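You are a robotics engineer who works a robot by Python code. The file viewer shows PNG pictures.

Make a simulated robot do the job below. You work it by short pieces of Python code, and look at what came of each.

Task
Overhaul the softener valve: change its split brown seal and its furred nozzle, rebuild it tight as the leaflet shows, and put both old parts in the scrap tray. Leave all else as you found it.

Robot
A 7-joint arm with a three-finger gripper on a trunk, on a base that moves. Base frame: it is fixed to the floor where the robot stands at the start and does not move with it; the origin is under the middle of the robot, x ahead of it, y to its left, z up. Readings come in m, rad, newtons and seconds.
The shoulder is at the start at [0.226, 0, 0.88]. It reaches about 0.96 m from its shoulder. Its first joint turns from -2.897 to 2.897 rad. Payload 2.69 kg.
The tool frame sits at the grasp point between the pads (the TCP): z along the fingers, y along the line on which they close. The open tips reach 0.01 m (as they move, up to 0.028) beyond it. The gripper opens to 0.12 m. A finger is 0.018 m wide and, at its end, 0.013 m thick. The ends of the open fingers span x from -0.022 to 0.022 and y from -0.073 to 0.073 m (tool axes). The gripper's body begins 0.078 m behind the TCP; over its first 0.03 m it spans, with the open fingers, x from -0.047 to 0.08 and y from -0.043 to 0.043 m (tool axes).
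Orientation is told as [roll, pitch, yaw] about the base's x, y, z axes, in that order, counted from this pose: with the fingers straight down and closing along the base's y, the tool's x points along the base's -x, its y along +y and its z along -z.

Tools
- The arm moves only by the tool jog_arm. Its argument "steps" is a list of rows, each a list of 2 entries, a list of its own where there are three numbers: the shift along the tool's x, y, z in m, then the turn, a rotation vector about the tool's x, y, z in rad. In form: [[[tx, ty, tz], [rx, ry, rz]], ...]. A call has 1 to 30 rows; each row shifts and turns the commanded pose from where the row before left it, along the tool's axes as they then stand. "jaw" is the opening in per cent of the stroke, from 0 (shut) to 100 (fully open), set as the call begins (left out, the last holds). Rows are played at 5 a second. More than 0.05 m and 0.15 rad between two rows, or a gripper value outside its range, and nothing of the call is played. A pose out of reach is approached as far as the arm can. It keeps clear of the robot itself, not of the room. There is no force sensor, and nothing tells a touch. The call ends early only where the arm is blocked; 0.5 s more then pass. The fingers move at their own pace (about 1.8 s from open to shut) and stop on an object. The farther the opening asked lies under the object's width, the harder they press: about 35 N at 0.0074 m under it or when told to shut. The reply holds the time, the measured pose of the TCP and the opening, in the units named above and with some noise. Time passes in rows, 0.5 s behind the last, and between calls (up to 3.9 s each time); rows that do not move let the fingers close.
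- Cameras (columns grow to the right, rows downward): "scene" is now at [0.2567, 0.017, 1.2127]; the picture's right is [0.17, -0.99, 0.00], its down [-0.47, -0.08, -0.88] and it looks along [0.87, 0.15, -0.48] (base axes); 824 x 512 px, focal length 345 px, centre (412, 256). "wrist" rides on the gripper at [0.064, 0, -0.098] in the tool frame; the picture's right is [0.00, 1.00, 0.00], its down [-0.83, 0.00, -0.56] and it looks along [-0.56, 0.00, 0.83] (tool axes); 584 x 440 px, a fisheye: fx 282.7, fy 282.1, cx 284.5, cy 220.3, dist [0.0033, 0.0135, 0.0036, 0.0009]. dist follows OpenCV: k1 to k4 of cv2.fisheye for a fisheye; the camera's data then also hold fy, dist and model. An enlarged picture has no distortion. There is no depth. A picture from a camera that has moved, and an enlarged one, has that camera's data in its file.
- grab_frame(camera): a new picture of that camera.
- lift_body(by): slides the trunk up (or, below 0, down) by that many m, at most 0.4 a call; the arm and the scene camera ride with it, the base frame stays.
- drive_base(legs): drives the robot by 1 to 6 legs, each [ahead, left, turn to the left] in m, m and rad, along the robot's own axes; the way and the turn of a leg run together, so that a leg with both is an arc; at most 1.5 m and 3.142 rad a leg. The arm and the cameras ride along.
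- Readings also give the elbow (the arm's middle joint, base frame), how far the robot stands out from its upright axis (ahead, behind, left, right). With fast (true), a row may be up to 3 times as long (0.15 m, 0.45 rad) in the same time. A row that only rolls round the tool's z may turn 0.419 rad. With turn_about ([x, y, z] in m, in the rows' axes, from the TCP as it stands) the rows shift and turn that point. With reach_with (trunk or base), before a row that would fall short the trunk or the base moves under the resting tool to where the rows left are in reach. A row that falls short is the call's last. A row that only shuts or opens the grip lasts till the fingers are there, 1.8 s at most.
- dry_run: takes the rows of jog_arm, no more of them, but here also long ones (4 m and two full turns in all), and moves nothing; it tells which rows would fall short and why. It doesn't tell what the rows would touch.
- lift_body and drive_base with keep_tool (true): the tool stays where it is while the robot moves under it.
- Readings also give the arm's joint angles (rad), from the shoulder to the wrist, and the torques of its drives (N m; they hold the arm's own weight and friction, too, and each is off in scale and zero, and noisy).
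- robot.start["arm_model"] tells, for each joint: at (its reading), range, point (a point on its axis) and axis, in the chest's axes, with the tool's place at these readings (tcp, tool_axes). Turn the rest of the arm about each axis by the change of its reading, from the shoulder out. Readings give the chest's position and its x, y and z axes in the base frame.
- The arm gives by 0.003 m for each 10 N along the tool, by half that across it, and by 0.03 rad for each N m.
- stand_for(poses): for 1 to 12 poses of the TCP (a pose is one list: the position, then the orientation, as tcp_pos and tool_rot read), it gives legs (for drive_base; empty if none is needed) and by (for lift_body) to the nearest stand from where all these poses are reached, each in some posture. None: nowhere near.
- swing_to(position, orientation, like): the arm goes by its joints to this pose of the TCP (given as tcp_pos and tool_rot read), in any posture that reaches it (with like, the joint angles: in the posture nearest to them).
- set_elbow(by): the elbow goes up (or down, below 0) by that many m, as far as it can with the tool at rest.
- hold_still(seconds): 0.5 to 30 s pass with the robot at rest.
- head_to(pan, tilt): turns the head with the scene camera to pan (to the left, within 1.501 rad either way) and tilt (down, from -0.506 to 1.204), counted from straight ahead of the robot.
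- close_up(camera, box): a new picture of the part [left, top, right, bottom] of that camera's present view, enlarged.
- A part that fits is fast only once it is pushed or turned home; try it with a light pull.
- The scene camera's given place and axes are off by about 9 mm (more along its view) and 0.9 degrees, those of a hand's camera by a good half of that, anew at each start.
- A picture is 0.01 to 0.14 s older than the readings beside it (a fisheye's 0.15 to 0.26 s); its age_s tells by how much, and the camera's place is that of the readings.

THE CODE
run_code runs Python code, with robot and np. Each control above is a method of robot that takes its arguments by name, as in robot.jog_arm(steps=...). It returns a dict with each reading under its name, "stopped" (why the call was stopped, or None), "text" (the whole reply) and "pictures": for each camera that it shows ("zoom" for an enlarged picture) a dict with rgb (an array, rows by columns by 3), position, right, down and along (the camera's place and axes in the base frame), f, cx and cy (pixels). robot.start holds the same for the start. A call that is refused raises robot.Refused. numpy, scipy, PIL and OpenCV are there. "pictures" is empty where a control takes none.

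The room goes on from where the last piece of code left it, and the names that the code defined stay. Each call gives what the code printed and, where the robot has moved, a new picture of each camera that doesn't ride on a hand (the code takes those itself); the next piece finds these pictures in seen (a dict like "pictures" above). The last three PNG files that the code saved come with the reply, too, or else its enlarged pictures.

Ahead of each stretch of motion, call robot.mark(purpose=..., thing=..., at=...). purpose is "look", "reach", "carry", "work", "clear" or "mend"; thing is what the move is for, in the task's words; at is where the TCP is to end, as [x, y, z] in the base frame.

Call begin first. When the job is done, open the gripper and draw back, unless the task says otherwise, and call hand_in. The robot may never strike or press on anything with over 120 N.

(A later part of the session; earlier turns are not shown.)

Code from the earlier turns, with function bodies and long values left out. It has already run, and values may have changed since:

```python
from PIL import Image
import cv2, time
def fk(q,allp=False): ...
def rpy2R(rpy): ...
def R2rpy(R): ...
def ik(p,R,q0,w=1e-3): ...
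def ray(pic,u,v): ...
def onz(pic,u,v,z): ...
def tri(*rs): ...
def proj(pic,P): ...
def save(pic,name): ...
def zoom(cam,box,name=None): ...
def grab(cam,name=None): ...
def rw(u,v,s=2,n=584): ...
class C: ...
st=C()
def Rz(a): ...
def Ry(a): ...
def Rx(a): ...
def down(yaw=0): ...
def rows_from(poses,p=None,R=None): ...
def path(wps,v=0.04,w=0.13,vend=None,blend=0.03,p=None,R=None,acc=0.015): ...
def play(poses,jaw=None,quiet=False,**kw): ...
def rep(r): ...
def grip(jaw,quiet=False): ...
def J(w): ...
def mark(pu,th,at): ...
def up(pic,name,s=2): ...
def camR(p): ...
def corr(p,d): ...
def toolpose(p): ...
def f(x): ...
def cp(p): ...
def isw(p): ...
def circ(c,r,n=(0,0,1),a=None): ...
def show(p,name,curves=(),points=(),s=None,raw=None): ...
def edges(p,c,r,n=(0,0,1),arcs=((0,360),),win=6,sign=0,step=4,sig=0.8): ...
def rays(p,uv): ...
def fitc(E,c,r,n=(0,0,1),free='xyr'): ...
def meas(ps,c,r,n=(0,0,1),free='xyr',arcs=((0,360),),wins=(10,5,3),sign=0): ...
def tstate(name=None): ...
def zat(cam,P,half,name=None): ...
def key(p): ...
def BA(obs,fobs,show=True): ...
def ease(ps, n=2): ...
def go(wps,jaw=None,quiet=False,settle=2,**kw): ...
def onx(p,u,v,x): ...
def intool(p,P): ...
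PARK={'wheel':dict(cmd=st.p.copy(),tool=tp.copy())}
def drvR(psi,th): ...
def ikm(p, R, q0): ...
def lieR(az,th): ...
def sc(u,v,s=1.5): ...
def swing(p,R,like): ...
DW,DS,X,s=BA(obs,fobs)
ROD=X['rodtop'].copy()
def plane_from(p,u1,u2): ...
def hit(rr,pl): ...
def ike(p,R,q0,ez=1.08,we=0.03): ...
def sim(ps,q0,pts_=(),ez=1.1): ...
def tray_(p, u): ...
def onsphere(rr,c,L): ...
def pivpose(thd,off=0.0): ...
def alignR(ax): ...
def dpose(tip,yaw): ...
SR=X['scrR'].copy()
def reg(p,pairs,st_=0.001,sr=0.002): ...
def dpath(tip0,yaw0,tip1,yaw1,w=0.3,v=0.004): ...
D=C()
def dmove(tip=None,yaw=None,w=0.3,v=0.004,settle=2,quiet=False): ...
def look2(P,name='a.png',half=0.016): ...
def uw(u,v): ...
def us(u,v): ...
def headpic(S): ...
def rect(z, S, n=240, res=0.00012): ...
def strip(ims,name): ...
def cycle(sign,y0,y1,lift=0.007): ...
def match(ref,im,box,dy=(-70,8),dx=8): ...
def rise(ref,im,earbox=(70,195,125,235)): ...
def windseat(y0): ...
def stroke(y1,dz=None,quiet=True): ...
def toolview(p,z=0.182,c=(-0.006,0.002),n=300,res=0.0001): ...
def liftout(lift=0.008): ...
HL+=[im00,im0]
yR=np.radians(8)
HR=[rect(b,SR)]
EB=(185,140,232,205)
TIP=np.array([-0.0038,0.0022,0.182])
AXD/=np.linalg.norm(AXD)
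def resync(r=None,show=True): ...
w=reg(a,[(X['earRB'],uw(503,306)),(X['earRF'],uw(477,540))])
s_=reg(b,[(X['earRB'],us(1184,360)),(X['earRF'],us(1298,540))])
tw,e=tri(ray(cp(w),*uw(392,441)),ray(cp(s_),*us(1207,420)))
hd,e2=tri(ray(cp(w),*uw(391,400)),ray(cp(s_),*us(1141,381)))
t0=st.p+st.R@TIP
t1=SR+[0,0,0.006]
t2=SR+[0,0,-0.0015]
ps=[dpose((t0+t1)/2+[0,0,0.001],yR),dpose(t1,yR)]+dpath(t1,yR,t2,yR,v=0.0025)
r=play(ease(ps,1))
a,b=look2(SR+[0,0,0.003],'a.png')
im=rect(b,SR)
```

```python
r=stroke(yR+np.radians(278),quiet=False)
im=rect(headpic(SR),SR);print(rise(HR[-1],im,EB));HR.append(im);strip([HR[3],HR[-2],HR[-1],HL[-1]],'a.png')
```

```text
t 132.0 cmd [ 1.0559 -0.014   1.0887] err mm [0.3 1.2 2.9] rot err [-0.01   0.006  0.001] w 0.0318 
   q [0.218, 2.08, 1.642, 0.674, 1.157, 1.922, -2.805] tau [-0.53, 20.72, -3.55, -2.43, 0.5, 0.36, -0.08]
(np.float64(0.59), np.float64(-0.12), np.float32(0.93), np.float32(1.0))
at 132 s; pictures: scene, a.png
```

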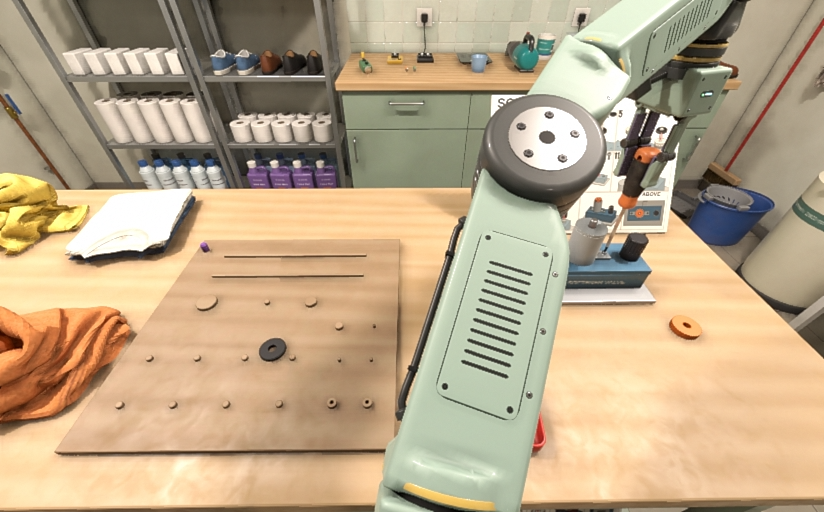

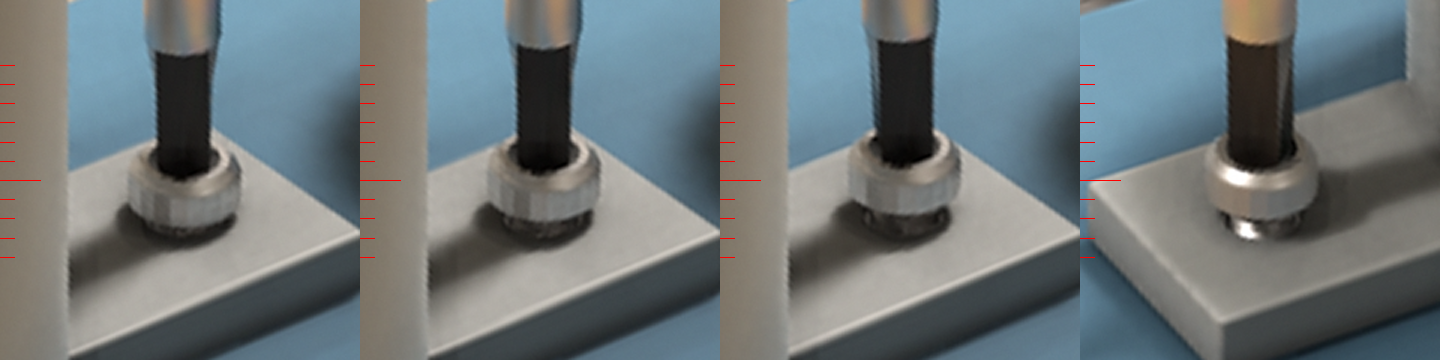

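```python
def windseat(y0,sync=True):
    upv=D.tip;lift=upv[2]-D.seat[2]
    ps=dpath(upv,D.yaw,upv,y0,w=0.43)
    r=play(ps,fast=True,quiet=True);D.yaw=y0
    if sync: resync()
    play([dpose(D.seat+[0,0,lift*f],y0) for f in (0.6,0.3,0.1,0)],quiet=True);D.tip=D.seat.copy()
liftout(0.008);windseat(D.yaw-np.pi);im=rect(headpic(SR),SR);print(rise(HR[-1],im,EB));HR.append(im)
r=stroke(D.yaw+np.radians(170),dz=0.0001,quiet=False)
im=rect(headpic(SR),SR);print(rise(HR[-2],im,EB));HR.append(im);strip(HR[-4:],'a.png')
```

```text
resync [ 1.4  1.2 -1. ]
(np.float64(-0.03), np.float64(0.0), np.float32(0.99), np.float32(1.0))
t 138.6 cmd [ 1.0566 -0.014   1.0888] err mm [-0.9  0.2  2.1] rot err [-0.002 -0.002 -0.003] w 0.0318 
   q [0.225, 2.08, 1.641, 0.675, 1.171, 1.925, -2.63] tau [0.93, 20.98, -4.78, -3.08, -0.32, 0.32, -0.04]
(np.float64(-0.12), np.float64(0.12), np.float32(0.97), np.float32(1.0))
at 139 s; pictures: scene, a.png
```

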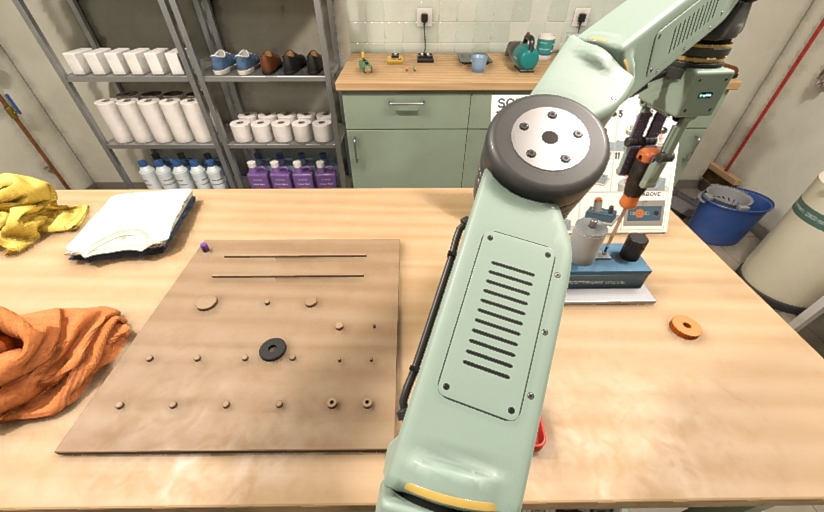

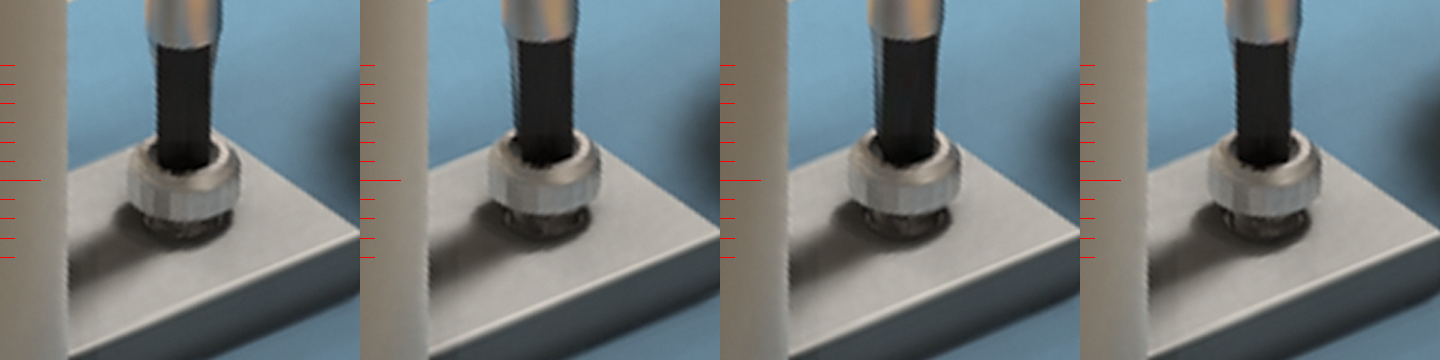

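```python
ZT=0.8385
PVR=np.array([-0.003,0,0.010]);LR=0.172
def laypose(tipxy,u,zs,hend):
    """u 0..1 from inclined lengthwise grip to flat crosswise; the tip is dragged a little"""
    be=np.arcsin(hend/LR);b=np.radians(45)*(1-u)+be*u;tilt=np.radians(45)*(1-u)
    R=lieR(-np.pi/2,np.pi/2-tilt)
    pv=np.array([tipxy[0],tipxy[1]-0.015*(1-u),zs])+LR*np.array([0,np.cos(b),np.sin(b)])
    return (pv-R@PVR,R)
txy=(0.95,0.145)
hend=0.8695-0.010-ZT
lay=[laypose(txy,u,ZT,hend) for u in np.linspace(0,1,9)]
P0,Rl=lay[0]
Rv=down(np.radians(270))
def tp_(tip,R): return (np.array(tip)-R@TIP,R)
wp=[dpose(SR+[0,0,0.022],D.yaw),dpose([1.01,-0.012,0.93],D.yaw),tp_([0.965,0.06,0.91],lieR(-np.pi/2,np.radians(68))),(P0+[0,0,0.02],Rl),(P0+[0,0,0.002],Rl)]
ps=path(wp,v=0.03,w=0.12,blend=[0.008,0.03,0.03,0.01])
ps2=path(lay[1:],p=ps[-1][0],R=ps[-1][1],v=0.018,w=0.08,blend=0.02)
o=sim(ps+ps2,st.last['joint angles'],[TIP]);print(np.round(o[::2],2));print(len(ps),len(ps2),robot.dry_run(steps=rows_from((ps+ps2)[:30]))['text'])
```

```text
[[ 0.25  2.09  1.66  0.62  1.17  1.94 -2.61  0.01  1.2   1.34  1.06 -0.02  0.92]
 [ 0.07  2.1   1.49  0.96  1.15  1.93 -2.81  0.01  1.21  1.35  1.01 -0.01  0.93]
 [-0.25  2.03  1.28  1.36  1.1   1.78 -2.89  0.01  1.19  1.33  0.99  0.02  0.92]
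 [-0.53  1.98  1.19  1.62  1.02  1.61 -2.86  0.01  1.18  1.31  0.97  0.04  0.91]
 [-0.78  1.91  1.16  1.82  0.95  1.44 -2.76  0.    1.16  1.27  0.96  0.07  0.9 ]
 [-0.99  1.81  1.19  1.95  0.9   1.3  -2.62  0.    1.12  1.22  0.96  0.09  0.88]
 [-1.18  1.74  1.27  2.02  0.81  1.18 -2.42  0.    1.09  1.17  0.95  0.12  0.86]
 [-1.25  1.76  1.38  2.05  0.74  1.09 -2.28  0.    1.1   1.13  0.95  0.13  0.84]
 [-1.24  1.81  1.39  2.05  0.81  1.14 -2.32  0.    1.11  1.14  0.95  0.16  0.81]
 [-1.21  1.85  1.41  2.06  0.91  1.2  -2.38  0.    1.13  1.14  0.95  0.2   0.78]
 [-1.17  1.86  1.42  2.07  1.02  1.28 -2.45  0.    1.13  1.14  0.95  0.24  0.75]
 [-1.11  1.87  1.45  2.08  1.14  1.36 -2.54  0.    1.13  1.13  0.95  0.27  0.72]
 [-1.04  1.88  1.5   2.1   1.25  1.44 -2.62  0.    1.13  1.11  0.95  0.3   0.69]]
15 11 every row is in reach
at 139 s; pictures: scene
```

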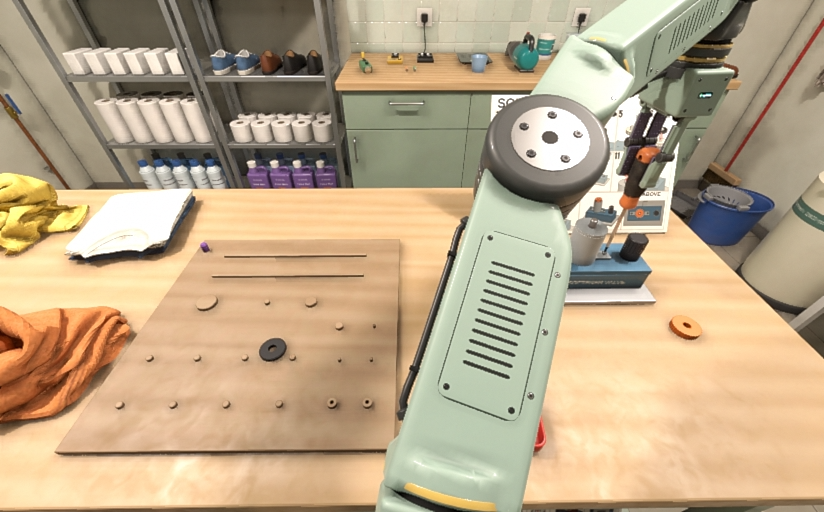

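```python
mark('carry','screwdriver',lay[-1][0])
r=play(ps)
ps2=path(lay[1:5],v=0.018,w=0.08,blend=0.02)
r=play(ease(ps2,1),jaw=J(0.028))
z=zoom('wrist',[150,80,420,350]);up(z,'a.png',1);zat('scene',[0.95,0.24,0.9],0.11,'b.png');
```

```text
t 142.0 cmd [0.95   0.2608 0.9671] err mm [-1.8 -1.4 -2. ] rot err [-0.006 -0.001 -0.002] w 0.0318 
   q [-1.15, 1.438, 1.157, 2.049, 1.019, 1.36, -2.512] tau [0.23, 14.7, -9.04, -0.02, -0.53, -0.84, -0.14]
t 143.6 cmd [0.95   0.2987 0.922 ] err mm [1.3 0.4 3. ] rot err [ 0.003 -0.    -0.001] w 0.0318 
   q [-1.129, 1.635, 1.257, 2.054, 1.141, 1.492, -2.55] tau [1.3, 14.41, -9.02, -2.42, -0.31, -0.62, -0.02]
at 144 s; pictures: scene, a.png, b.png
```

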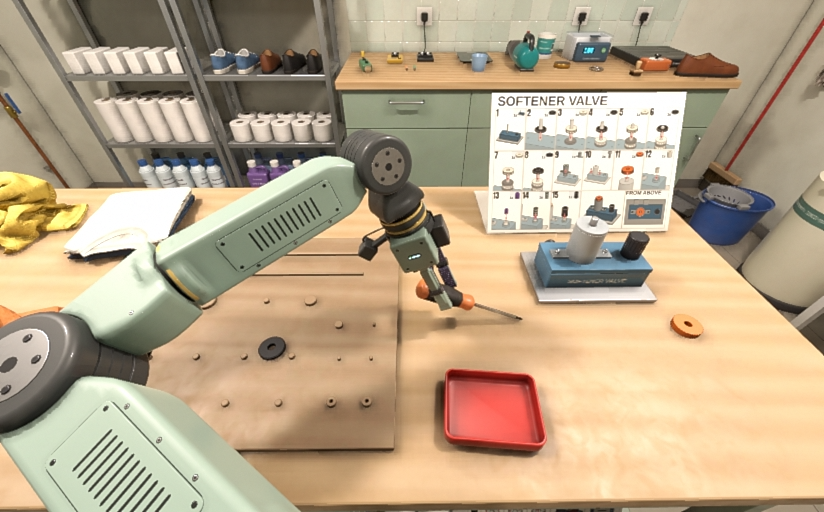

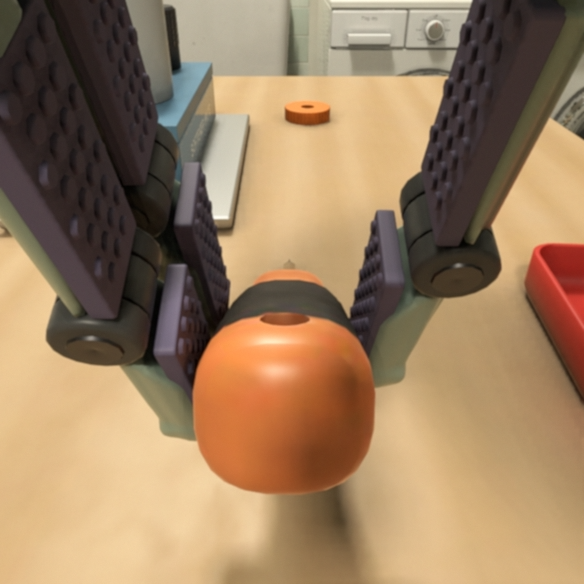

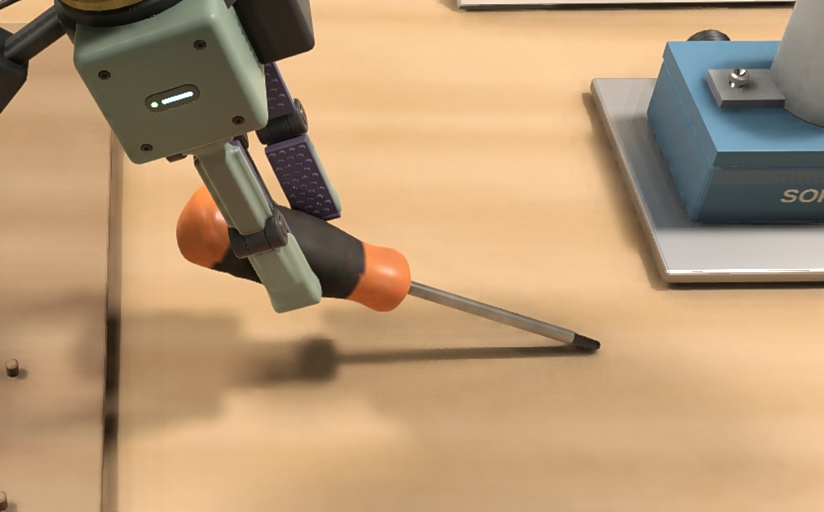

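```python
zs_=zat('scene',[0.95,0.24,0.9],0.11);tp,tR=toolpose(grab('wrist'))
plx=(np.array([0.9515,0,0]),np.array([1.,0,0]))
A_=tR.T@(hit(ray(cp(zs_),600,346),plx)-tp);B_=tR.T@(hit(ray(cp(zs_),412,288),plx)-tp);print(A_,B_,'cross',B_+(A_-B_)*(0-B_[0])/(A_[0]-B_[0]),hit(ray(cp(zs_),600,346),plx))
P8,R8=lay[8]
ps2=path(lay[5:8]+[(P8+[0,0,0.004],R8)],v=0.015,w=0.08,blend=0.02)
r=play(ease(ps2,2));print(r['elbow'])
zs_=zat('scene',[0.95,0.27,0.87],0.08,'b.png');z=zoom('wrist',[150,80,420,350]);up(z,'a.png',1)
```

```text
[-0.1076  0.0022  0.1385] [-0.0401  0.0022  0.0674] cross [0.     0.0021 0.0252] [0.9515 0.1477 0.8379]
t 145.4 cmd [0.95   0.3187 0.8735] err mm [ 1.4 -0.2  2. ] rot err [ 0.003 -0.001  0.001] w 0.0318 
   q [-1.012, 1.801, 1.435, 2.086, 1.306, 1.574, -2.663] tau [-0.28, 14.03, -7.98, -1.57, -0.49, 0.42, -0.07]
[0.7536, 0.6228, 1.0988]
at 145 s; pictures: scene, b.png, a.png
```

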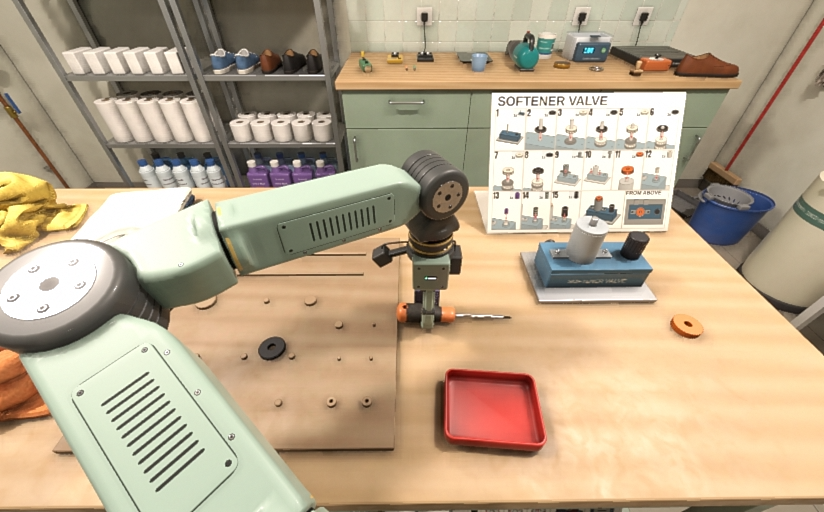

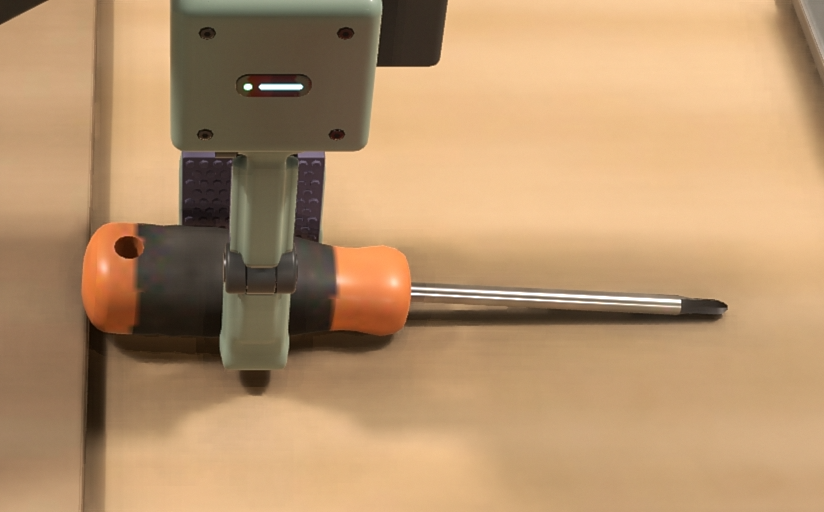

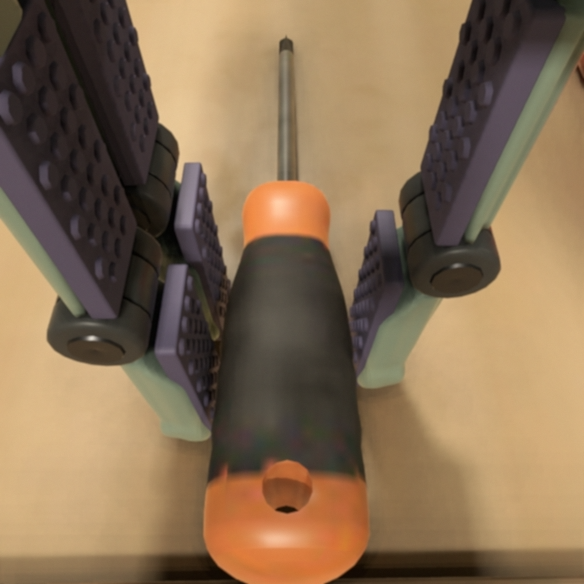

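```python
r=go([st.p+[0,-0.004,-0.002]],v=0.003,settle=1,quiet=True)
PARK['driver']=dict(cmd=st.p.copy(),read=np.array(r['tcp_pos']),R=st.R.copy())
mark('clear','screwdriver',st.p+[0,0,0.06])
r=play([(st.p,st.R)],jaw=J(0.045),quiet=True)
YW=np.radians(150);RW=down(YW)
tg=np.array([ROD[0],ROD[1],1.025])
ps=ease(path([st.p+[0,0,0.06],([0.99,0.16,1.05],down(np.radians(205))),(tg+[0,0,0.035],down(YW+0.05)),(tg,RW)],v=0.04,w=0.2,blend=[0.03,0.08,0.02]))
mark('reach','cover',tg)
r=play(ps,jaw=J(0.07),fast=True);print(r['elbow'],r['chest position']);resync()
tp,tR=tstate()
a,b=look2(ROD-[0,0,0.03],'a.png',half=0.06)
```

```text
t 150.5 cmd [1.056  0.0267 1.025 ] err mm [0.  1.3 2.8] rot err [-0.002  0.003 -0.002] w 0.0701 
   q [-0.019, 1.897, 1.354, 1.068, 1.372, 1.909, -0.595] tau [0.4, 22.05, -7.83, -1.86, -0.06, 0.07, -0.02]
[0.8763, 0.318, 1.1355] [0.4385, 0.3438, 1.0144]
resync [0.  1.3 2.8]
cam-tool [1.0562 0.0281 1.0281] err mm [0.24 0.06 0.25] rot err mrad [-0.9  3.3 -1.9]
at 150 s; pictures: scene, a.png
```

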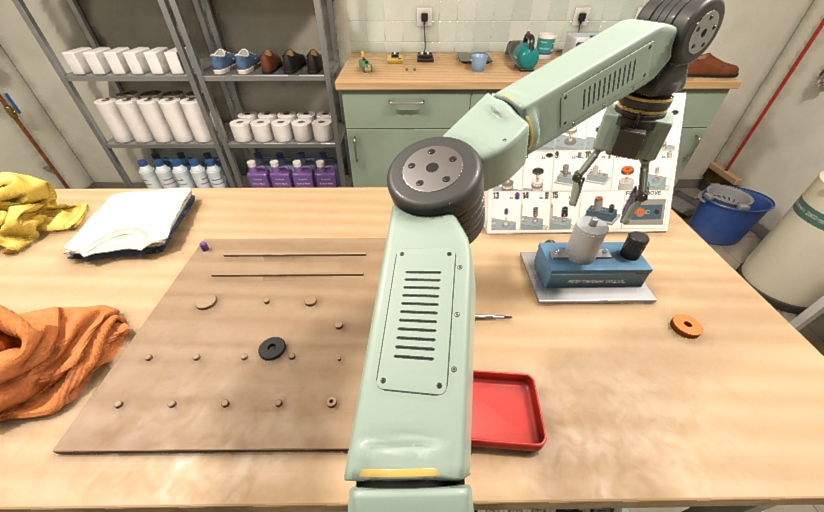

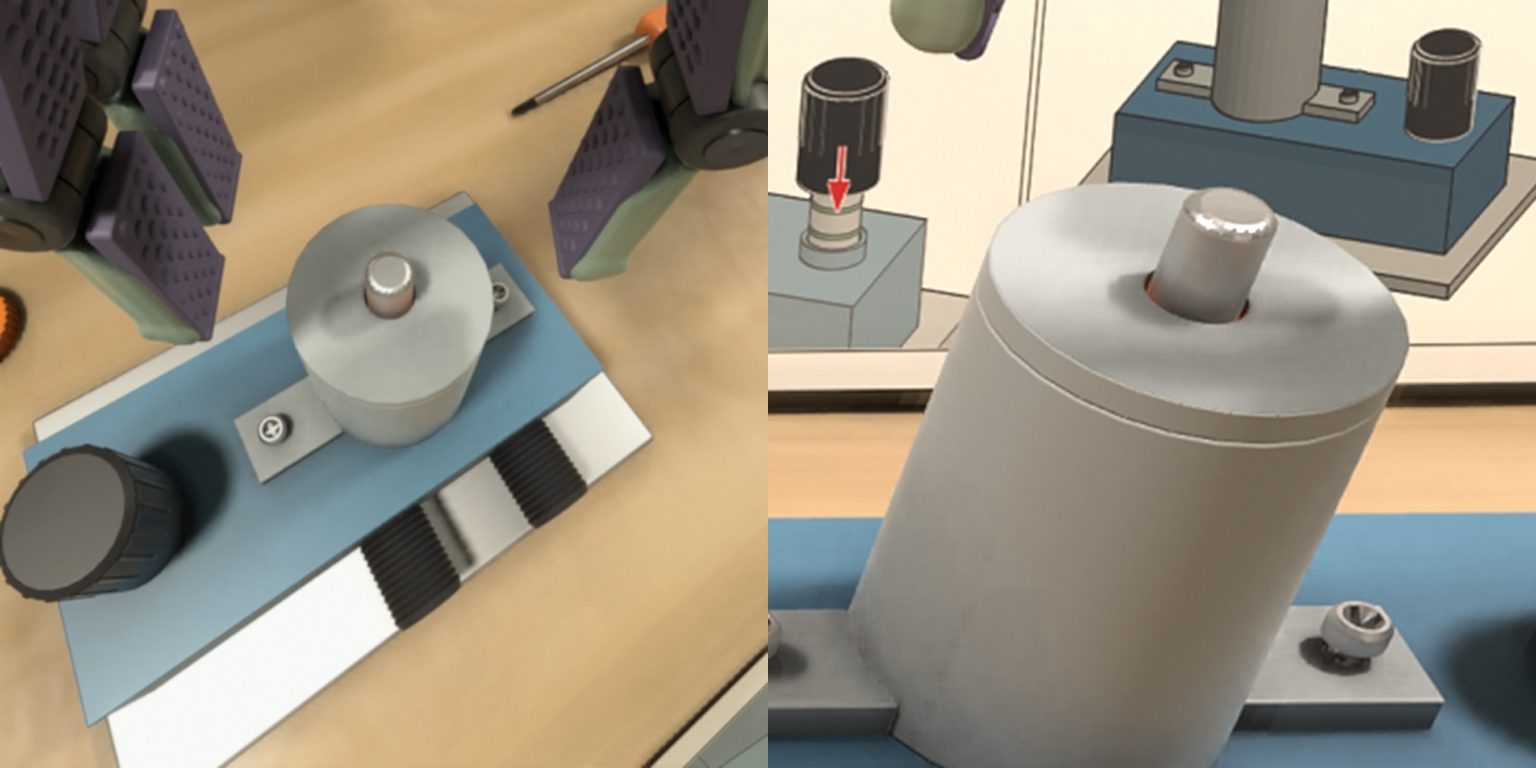

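```python
aw=zat('wrist',ROD-[0,0,0.013],0.036)
c,r_,e=meas(aw,[ROD[0],ROD[1],0.9700],0.027,free='xyr',wins=(12,6,3),arcs=((60,250),));print(c,r_,e,intool(aw,c))
c2,r2,e=meas(aw,[c[0],c[1],0.9700],0.027,free='xyz',wins=(6,3),arcs=((0,360),));print(c2,r2,e,intool(aw,c2))
show(aw,'a.png',[circ(c,r_),circ([c[0],c[1],0.9835],0.005)],s=1.3)
```

```text
[1.0554 0.0273 0.97  ] 0.026961615420103068 0.04037741063392386 [-0.0002  0.0009  0.0581]
[1.0554 0.0273 0.9699] 0.027 0.06436491159983286 [-0.0002  0.0009  0.0582]
at 150 s; pictures: a.png
```

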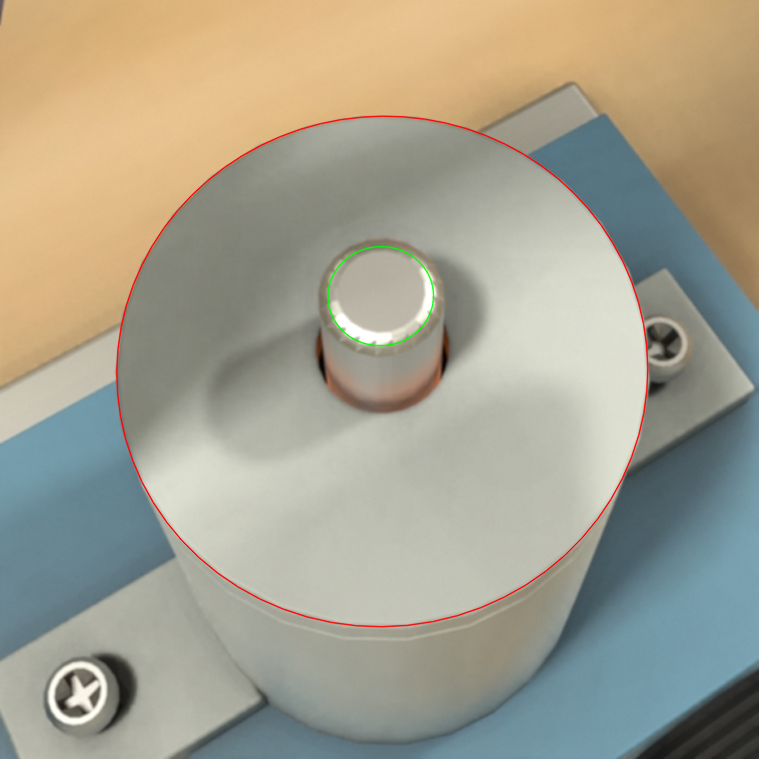

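```python
tg=np.array([st.p[0],st.p[1],0.972]);mark('reach','cover',tg)
r=go([tg],v=0.025,settle=1)
r=grip(J(0.046))
GC=dict(cmd=st.p.copy(),read=np.array(r['tcp_pos']),pic=zat('wrist',ROD-[0,0,0.02],0.045),sc=zat('scene',[1.056,0.027,0.915],0.05))
mark('work','cover',tg+[0,0,0.012])
r=go([tg+[0,0,0.012]],v=0.003,settle=2)
zc=zat('scene',[1.056,0.027,0.915],0.05,'a.png');z=zat('wrist',ROD-[0,0,0.04],0.06);up(z,'b.png',1)
```

```text
t 151.6 cmd [1.056 0.028 0.972] err mm [ 1.5 -1.6 -2.7] rot err [0.    0.002 0.   ] w 0.0701 
   q [-0.063, 1.819, 1.391, 1.183, 1.4, 1.827, -0.642] tau [0.23, 21.27, -8.84, -1.44, -0.22, 0.05, 0.02]
t 152.8 cmd [1.056 0.028 0.972] err mm [ 1.5 -1.7 -2.7] rot err [-0.002  0.003  0.   ] w 0.0524 
   q [-0.063, 1.819, 1.391, 1.182, 1.4, 1.827, -0.642] tau [0.15, 21.48, -8.46, -1.14, -0.05, 0.09, -0.08]
t 154.1 cmd [1.056 0.028 0.984] err mm [-0.9 -1.  -3.2] rot err [-0.002  0.003  0.   ] w 0.0524 
   q [-0.058, 1.834, 1.384, 1.168, 1.391, 1.841, -0.637] tau [0.37, 21.85, -9.14, -1.69, -0.18, 0.06, -0.05]
at 154 s; pictures: scene, a.png, b.png
```

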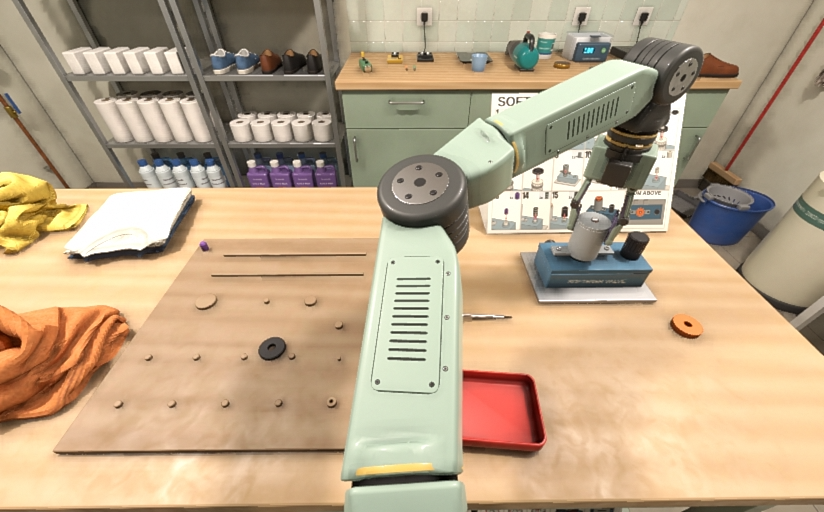

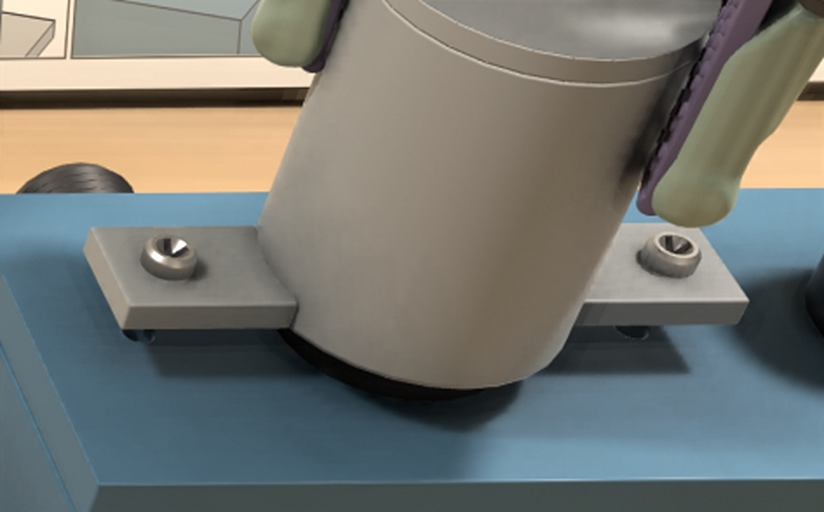

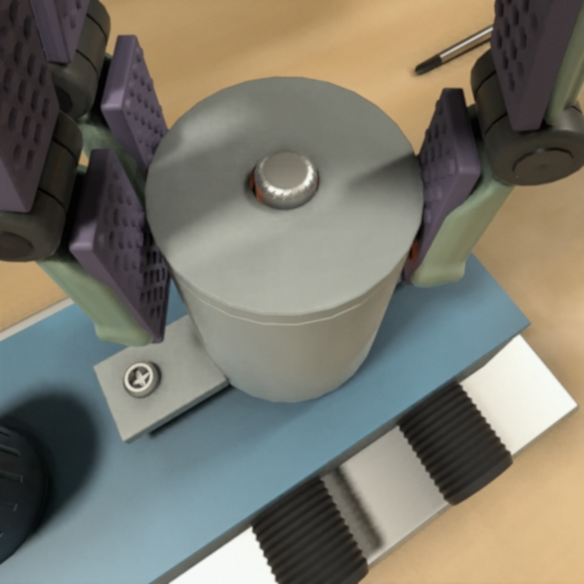

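```python
st.p=st.p+[0.0003,-0.0012,-0.0028]
PC=np.array([0.80,-0.06,0.9093])
mark('carry','cover',PC)
top=np.array([st.p[0],st.p[1],1.085])
r=go([top,[0.93,-0.02,1.075],PC+[0,0,0.06],PC+[0,0,0.008]],blend=[0.008,0.07,0.03],v=0.03,acc=0.008)
zs_=zat('scene',[1.056,0.027,0.94],0.055,'a.png');zs2=zat('scene',PC-[0,0,0.05],0.06,'b.png')
```

```text
t 158.4 cmd [ 0.8    -0.06    0.9173] err mm [0.4 0.5 0.3] rot err [0.    0.002 0.   ] w 0.0524 
   q [0.054, 1.81, 1.41, 1.817, 1.297, 1.662, -1.381] tau [0.55, 17.01, -10.21, -2.76, -0.01, 0.12, -0.12]
at 158 s; pictures: scene, a.png, b.png
```

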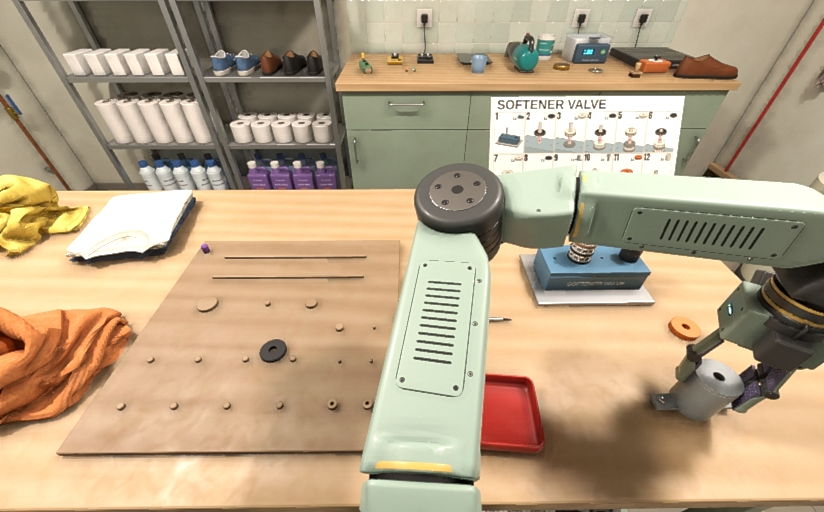

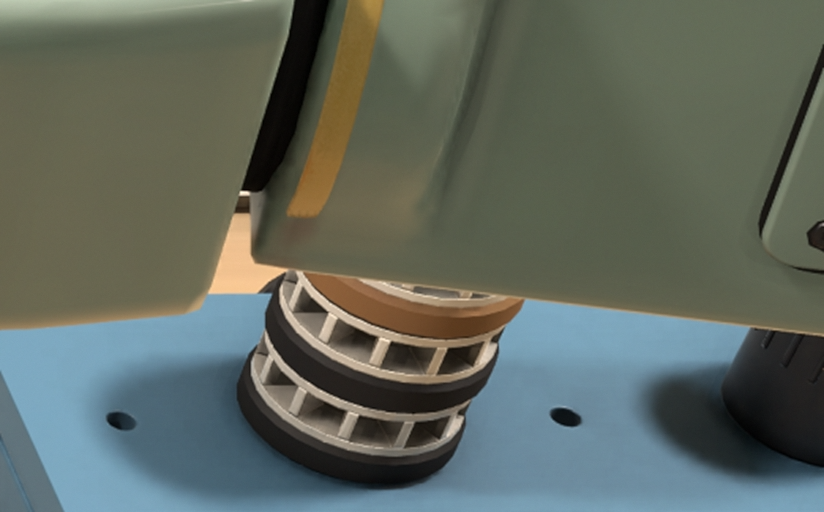

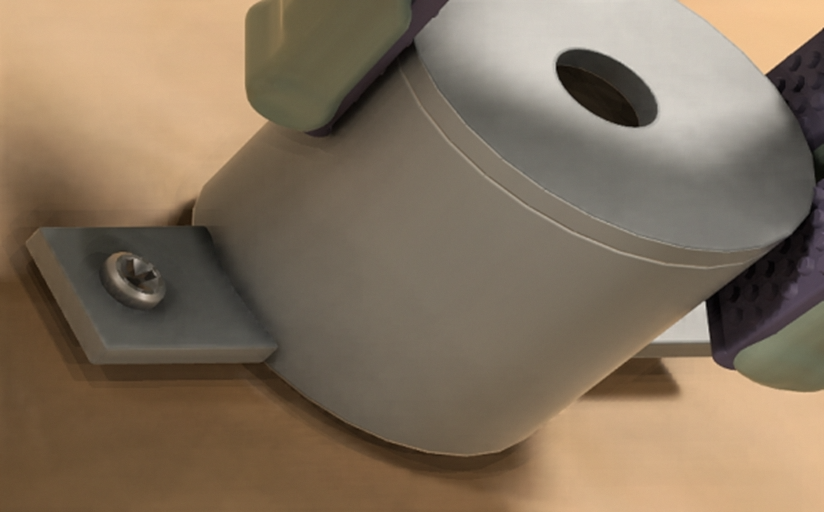

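```python
r=go([PC+[0,0,-0.0008]],v=0.0025,settle=2)
PARK['cover']=dict(cmd=st.p.copy(),read=np.array(r['tcp_pos']),pic=zat('wrist',PC-[0,0,0.03],0.06))
up(PARK['cover']['pic'],'a.png',1);zs2=zat('scene',PC-[0,0,0.05],0.06,'b.png')
```

```text
t 159.7 cmd [ 0.8    -0.06    0.9085] err mm [0.6 1.1 1.8] rot err [0.    0.002 0.   ] w 0.0524 
   q [0.052, 1.801, 1.424, 1.824, 1.309, 1.649, -1.382] tau [-0.02, 16.37, -10.05, -2.13, -0.03, -0.11, -0.03]
at 160 s; pictures: scene, a.png, b.png
```

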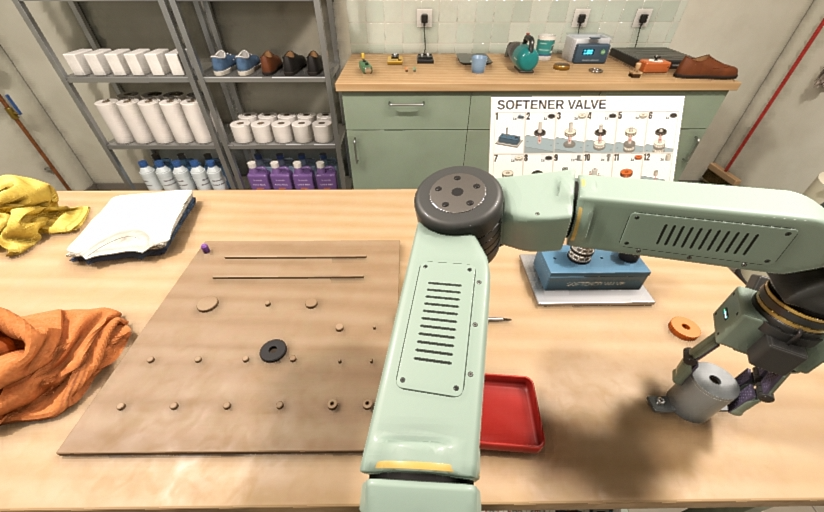

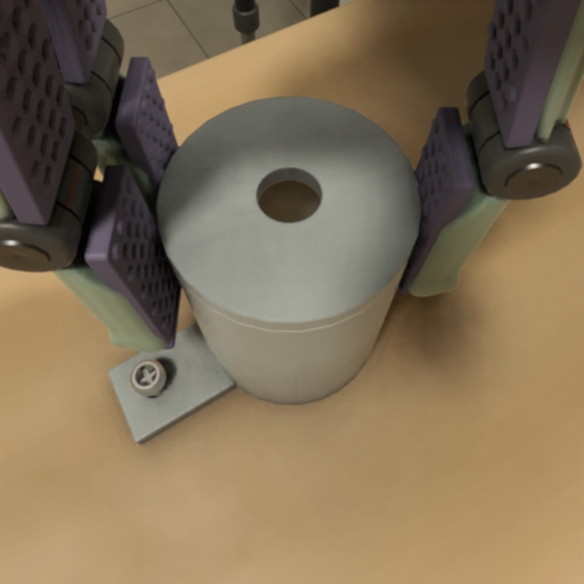

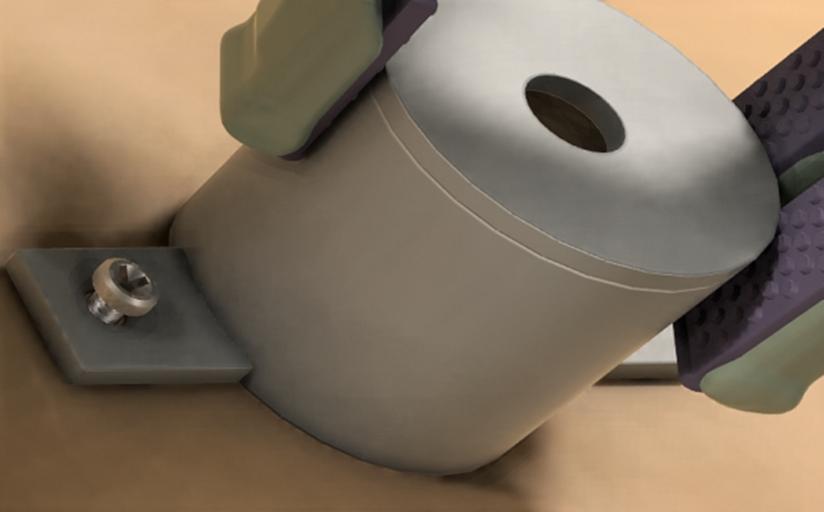

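```python
mark('clear','cover',st.p+[0,0,0.06])
r=play([(st.p+[0,0,0.001],st.R)],jaw=J(0.068),quiet=True)
RC=np.array([1.0556,0.0271])
tg=np.array([RC[0],RC[1],1.022])
mark('reach','top seal',tg)
r=go([st.p+[0,0,0.07],[0.97,0.0,1.05],tg+[0,0,0.025],tg],blend=[0.02,0.06,0.015],v=0.04,acc=0.012)
tp,tR=tstate()
aw=zat('wrist',ROD-[0,0,0.03],0.04);up(aw,'a.png',1);bs=zat('scene',ROD-[0,0,0.045],0.045,'b.png')
```

```text
t 163.6 cmd [1.0556 0.0271 1.022 ] err mm [-2.2  0.   1.9] rot err [0.    0.002 0.   ] w 0.0684 
   q [-0.031, 1.894, 1.374, 1.096, 1.358, 1.887, -0.609] tau [-0.13, 20.9, -8.09, -1.45, -0.01, -0.11, -0.08]
cam-tool [1.0556 0.0257 1.0237] err mm [-0.   -1.44  1.73] rot err mrad [-0.7  1.   0.3]
at 164 s; pictures: scene, a.png, b.png
```

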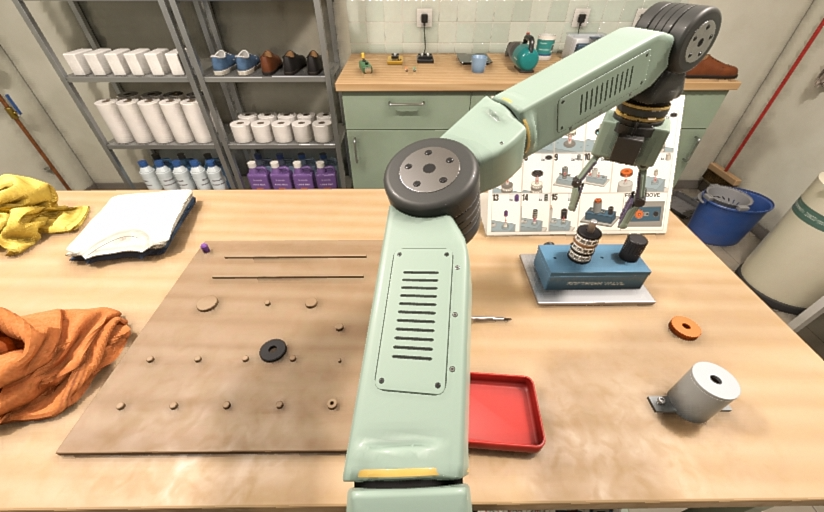

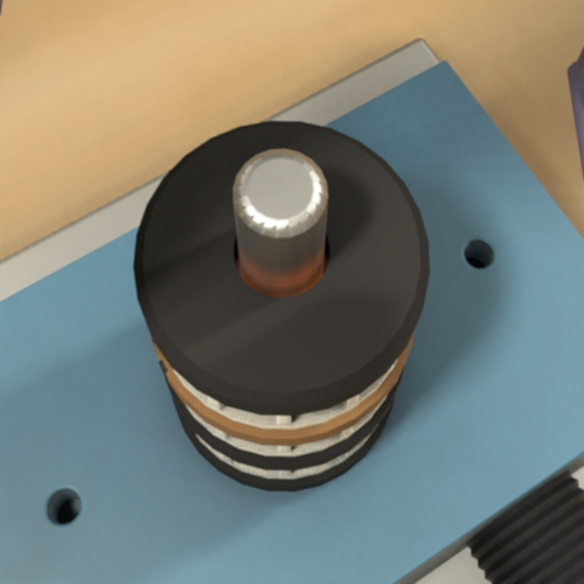

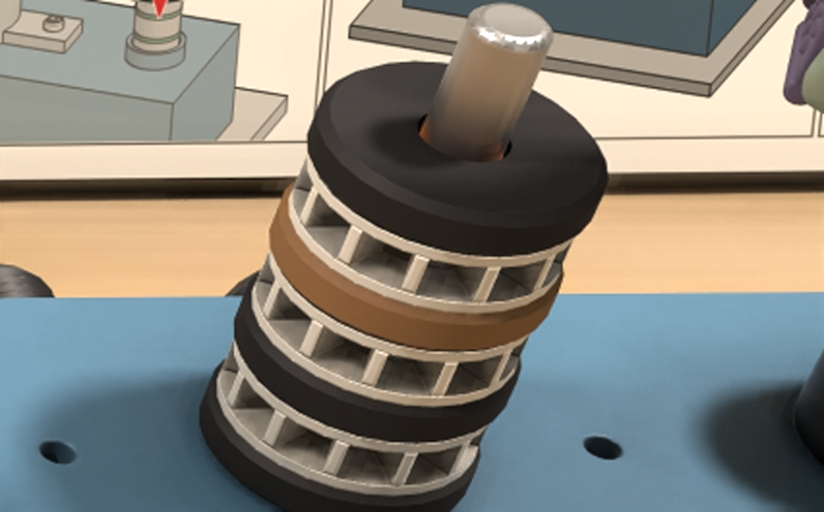

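```python
def unwrap(p,c,r,z0,z1,az0,span=70,res=0.0001):
    zz=np.arange(z1,z0,-res);aa=np.radians(np.linspace(az0-span,az0+span,500))
    A,Z=np.meshgrid(aa,zz);P=np.stack([c[0]+r*np.cos(A),c[1]+r*np.sin(A),Z],-1).reshape(-1,3)
    uv=proj(cp(p),P).reshape(len(zz),500,2).astype(np.float32);im=cv2.remap(p['rgb'],uv[...,0],uv[...,1],cv2.INTER_CUBIC)
    for z in np.arange(np.ceil(z0*200)/200,z1,0.005):
        y=int((z1-z)/res);cv2.line(im,(240,y),(260,y),(255,0,0),1);cv2.putText(im,'%.3f'%z,(265,y+4),0,0.4,(0,255,255),1)
    return im
bs2=zat('scene',ROD-[0,0,0.05],0.055)
print('holes',onz(cp(bs),57,452,0.8978),onz(cp(bs),602,447,0.8978))
Image.fromarray(np.hstack([unwrap(bs2,RC,0.022,0.892,0.972,147),unwrap(bs2,RC,0.021,0.892,0.972,147)])).save('a.png')
for z in (0.958,0.960,0.962): 
    c,r_,e=meas(aw,[RC[0],RC[1],z],0.022,free='xyr',wins=(10,5,3),arcs=((60,250),));print(c,r_,e,intool(aw,c))
```

```text
holes [1.0554 0.0717 0.8978] [ 1.0564 -0.0185  0.8978]
[1.0546 0.026  0.958 ] 0.02126531049466511 0.037025990500101635 [-0.001   0.0001  0.0657]
[1.0552 0.0257 0.96  ] 0.02099789240979593 0.03894624023335208 [-0.0003  0.0001  0.0637]
[1.0588 0.0279 0.962 ] 0.024603831463650937 0.06566024834732398 [ 0.0017 -0.0037  0.0617]
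at 164 s; pictures: a.png
```

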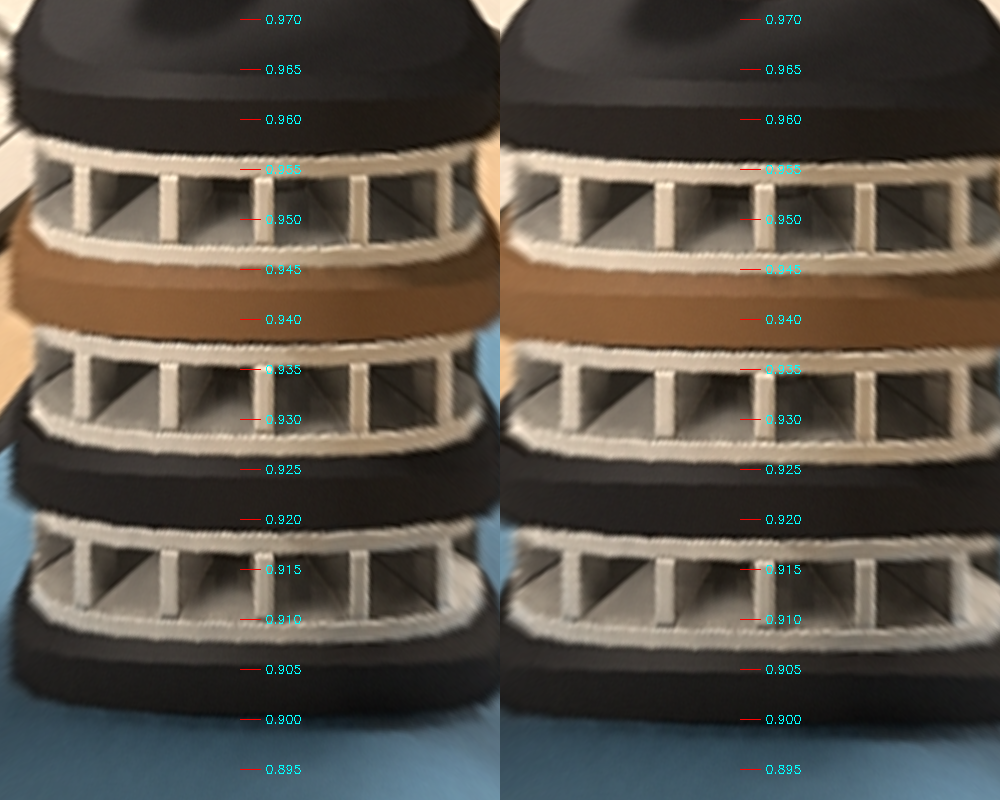

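```python
EXT=0.0285
def center_in_tool(z,r,arcs=((60,250),),half=0.04,wins=(10,5,3),c0=None,free='xy'):
    c0=RC if c0 is None else c0
    aw=zat('wrist',[c0[0],c0[1],z],half);c,r_,e=meas(aw,[c0[0],c0[1],z],r,free=free,wins=wins,arcs=arcs);return aw,c,intool(aw,c),e
tg=np.array([st.p[0],st.p[1],0.9835])+st.R@[-0.0003,-0.0008,0]
r=go([tg],jaw=J(0.054),v=0.02)
tp,tR=tstate()
aw,c,ct,e=center_in_tool(0.961,0.021,arcs=((115,185),(-60,0)));print(c,ct,e)
show(aw,'a.png',[circ(c,0.021)],s=1.2);bs=zat('scene',[RC[0],RC[1],0.96],0.03,'b.png')
```

```text
t 164.9 cmd [1.0557 0.0279 0.9835] err mm [-0.6  0.1  1.6] rot err [0.    0.002 0.   ] w 0.0537 
   q [-0.066, 1.841, 1.398, 1.176, 1.379, 1.829, -0.637] tau [0.27, 21.4, -8.95, -1.3, -0.15, -0.01, -0.05]
cam-tool [1.0567 0.0288 0.9858] err mm [0.94 0.84 2.33] rot err mrad [-1.1  3.   1.1]
[1.0562 0.0281 0.961 ] [0.     0.0008 0.0248] 0.054944321226916074
at 165 s; pictures: scene, a.png, b.png
```

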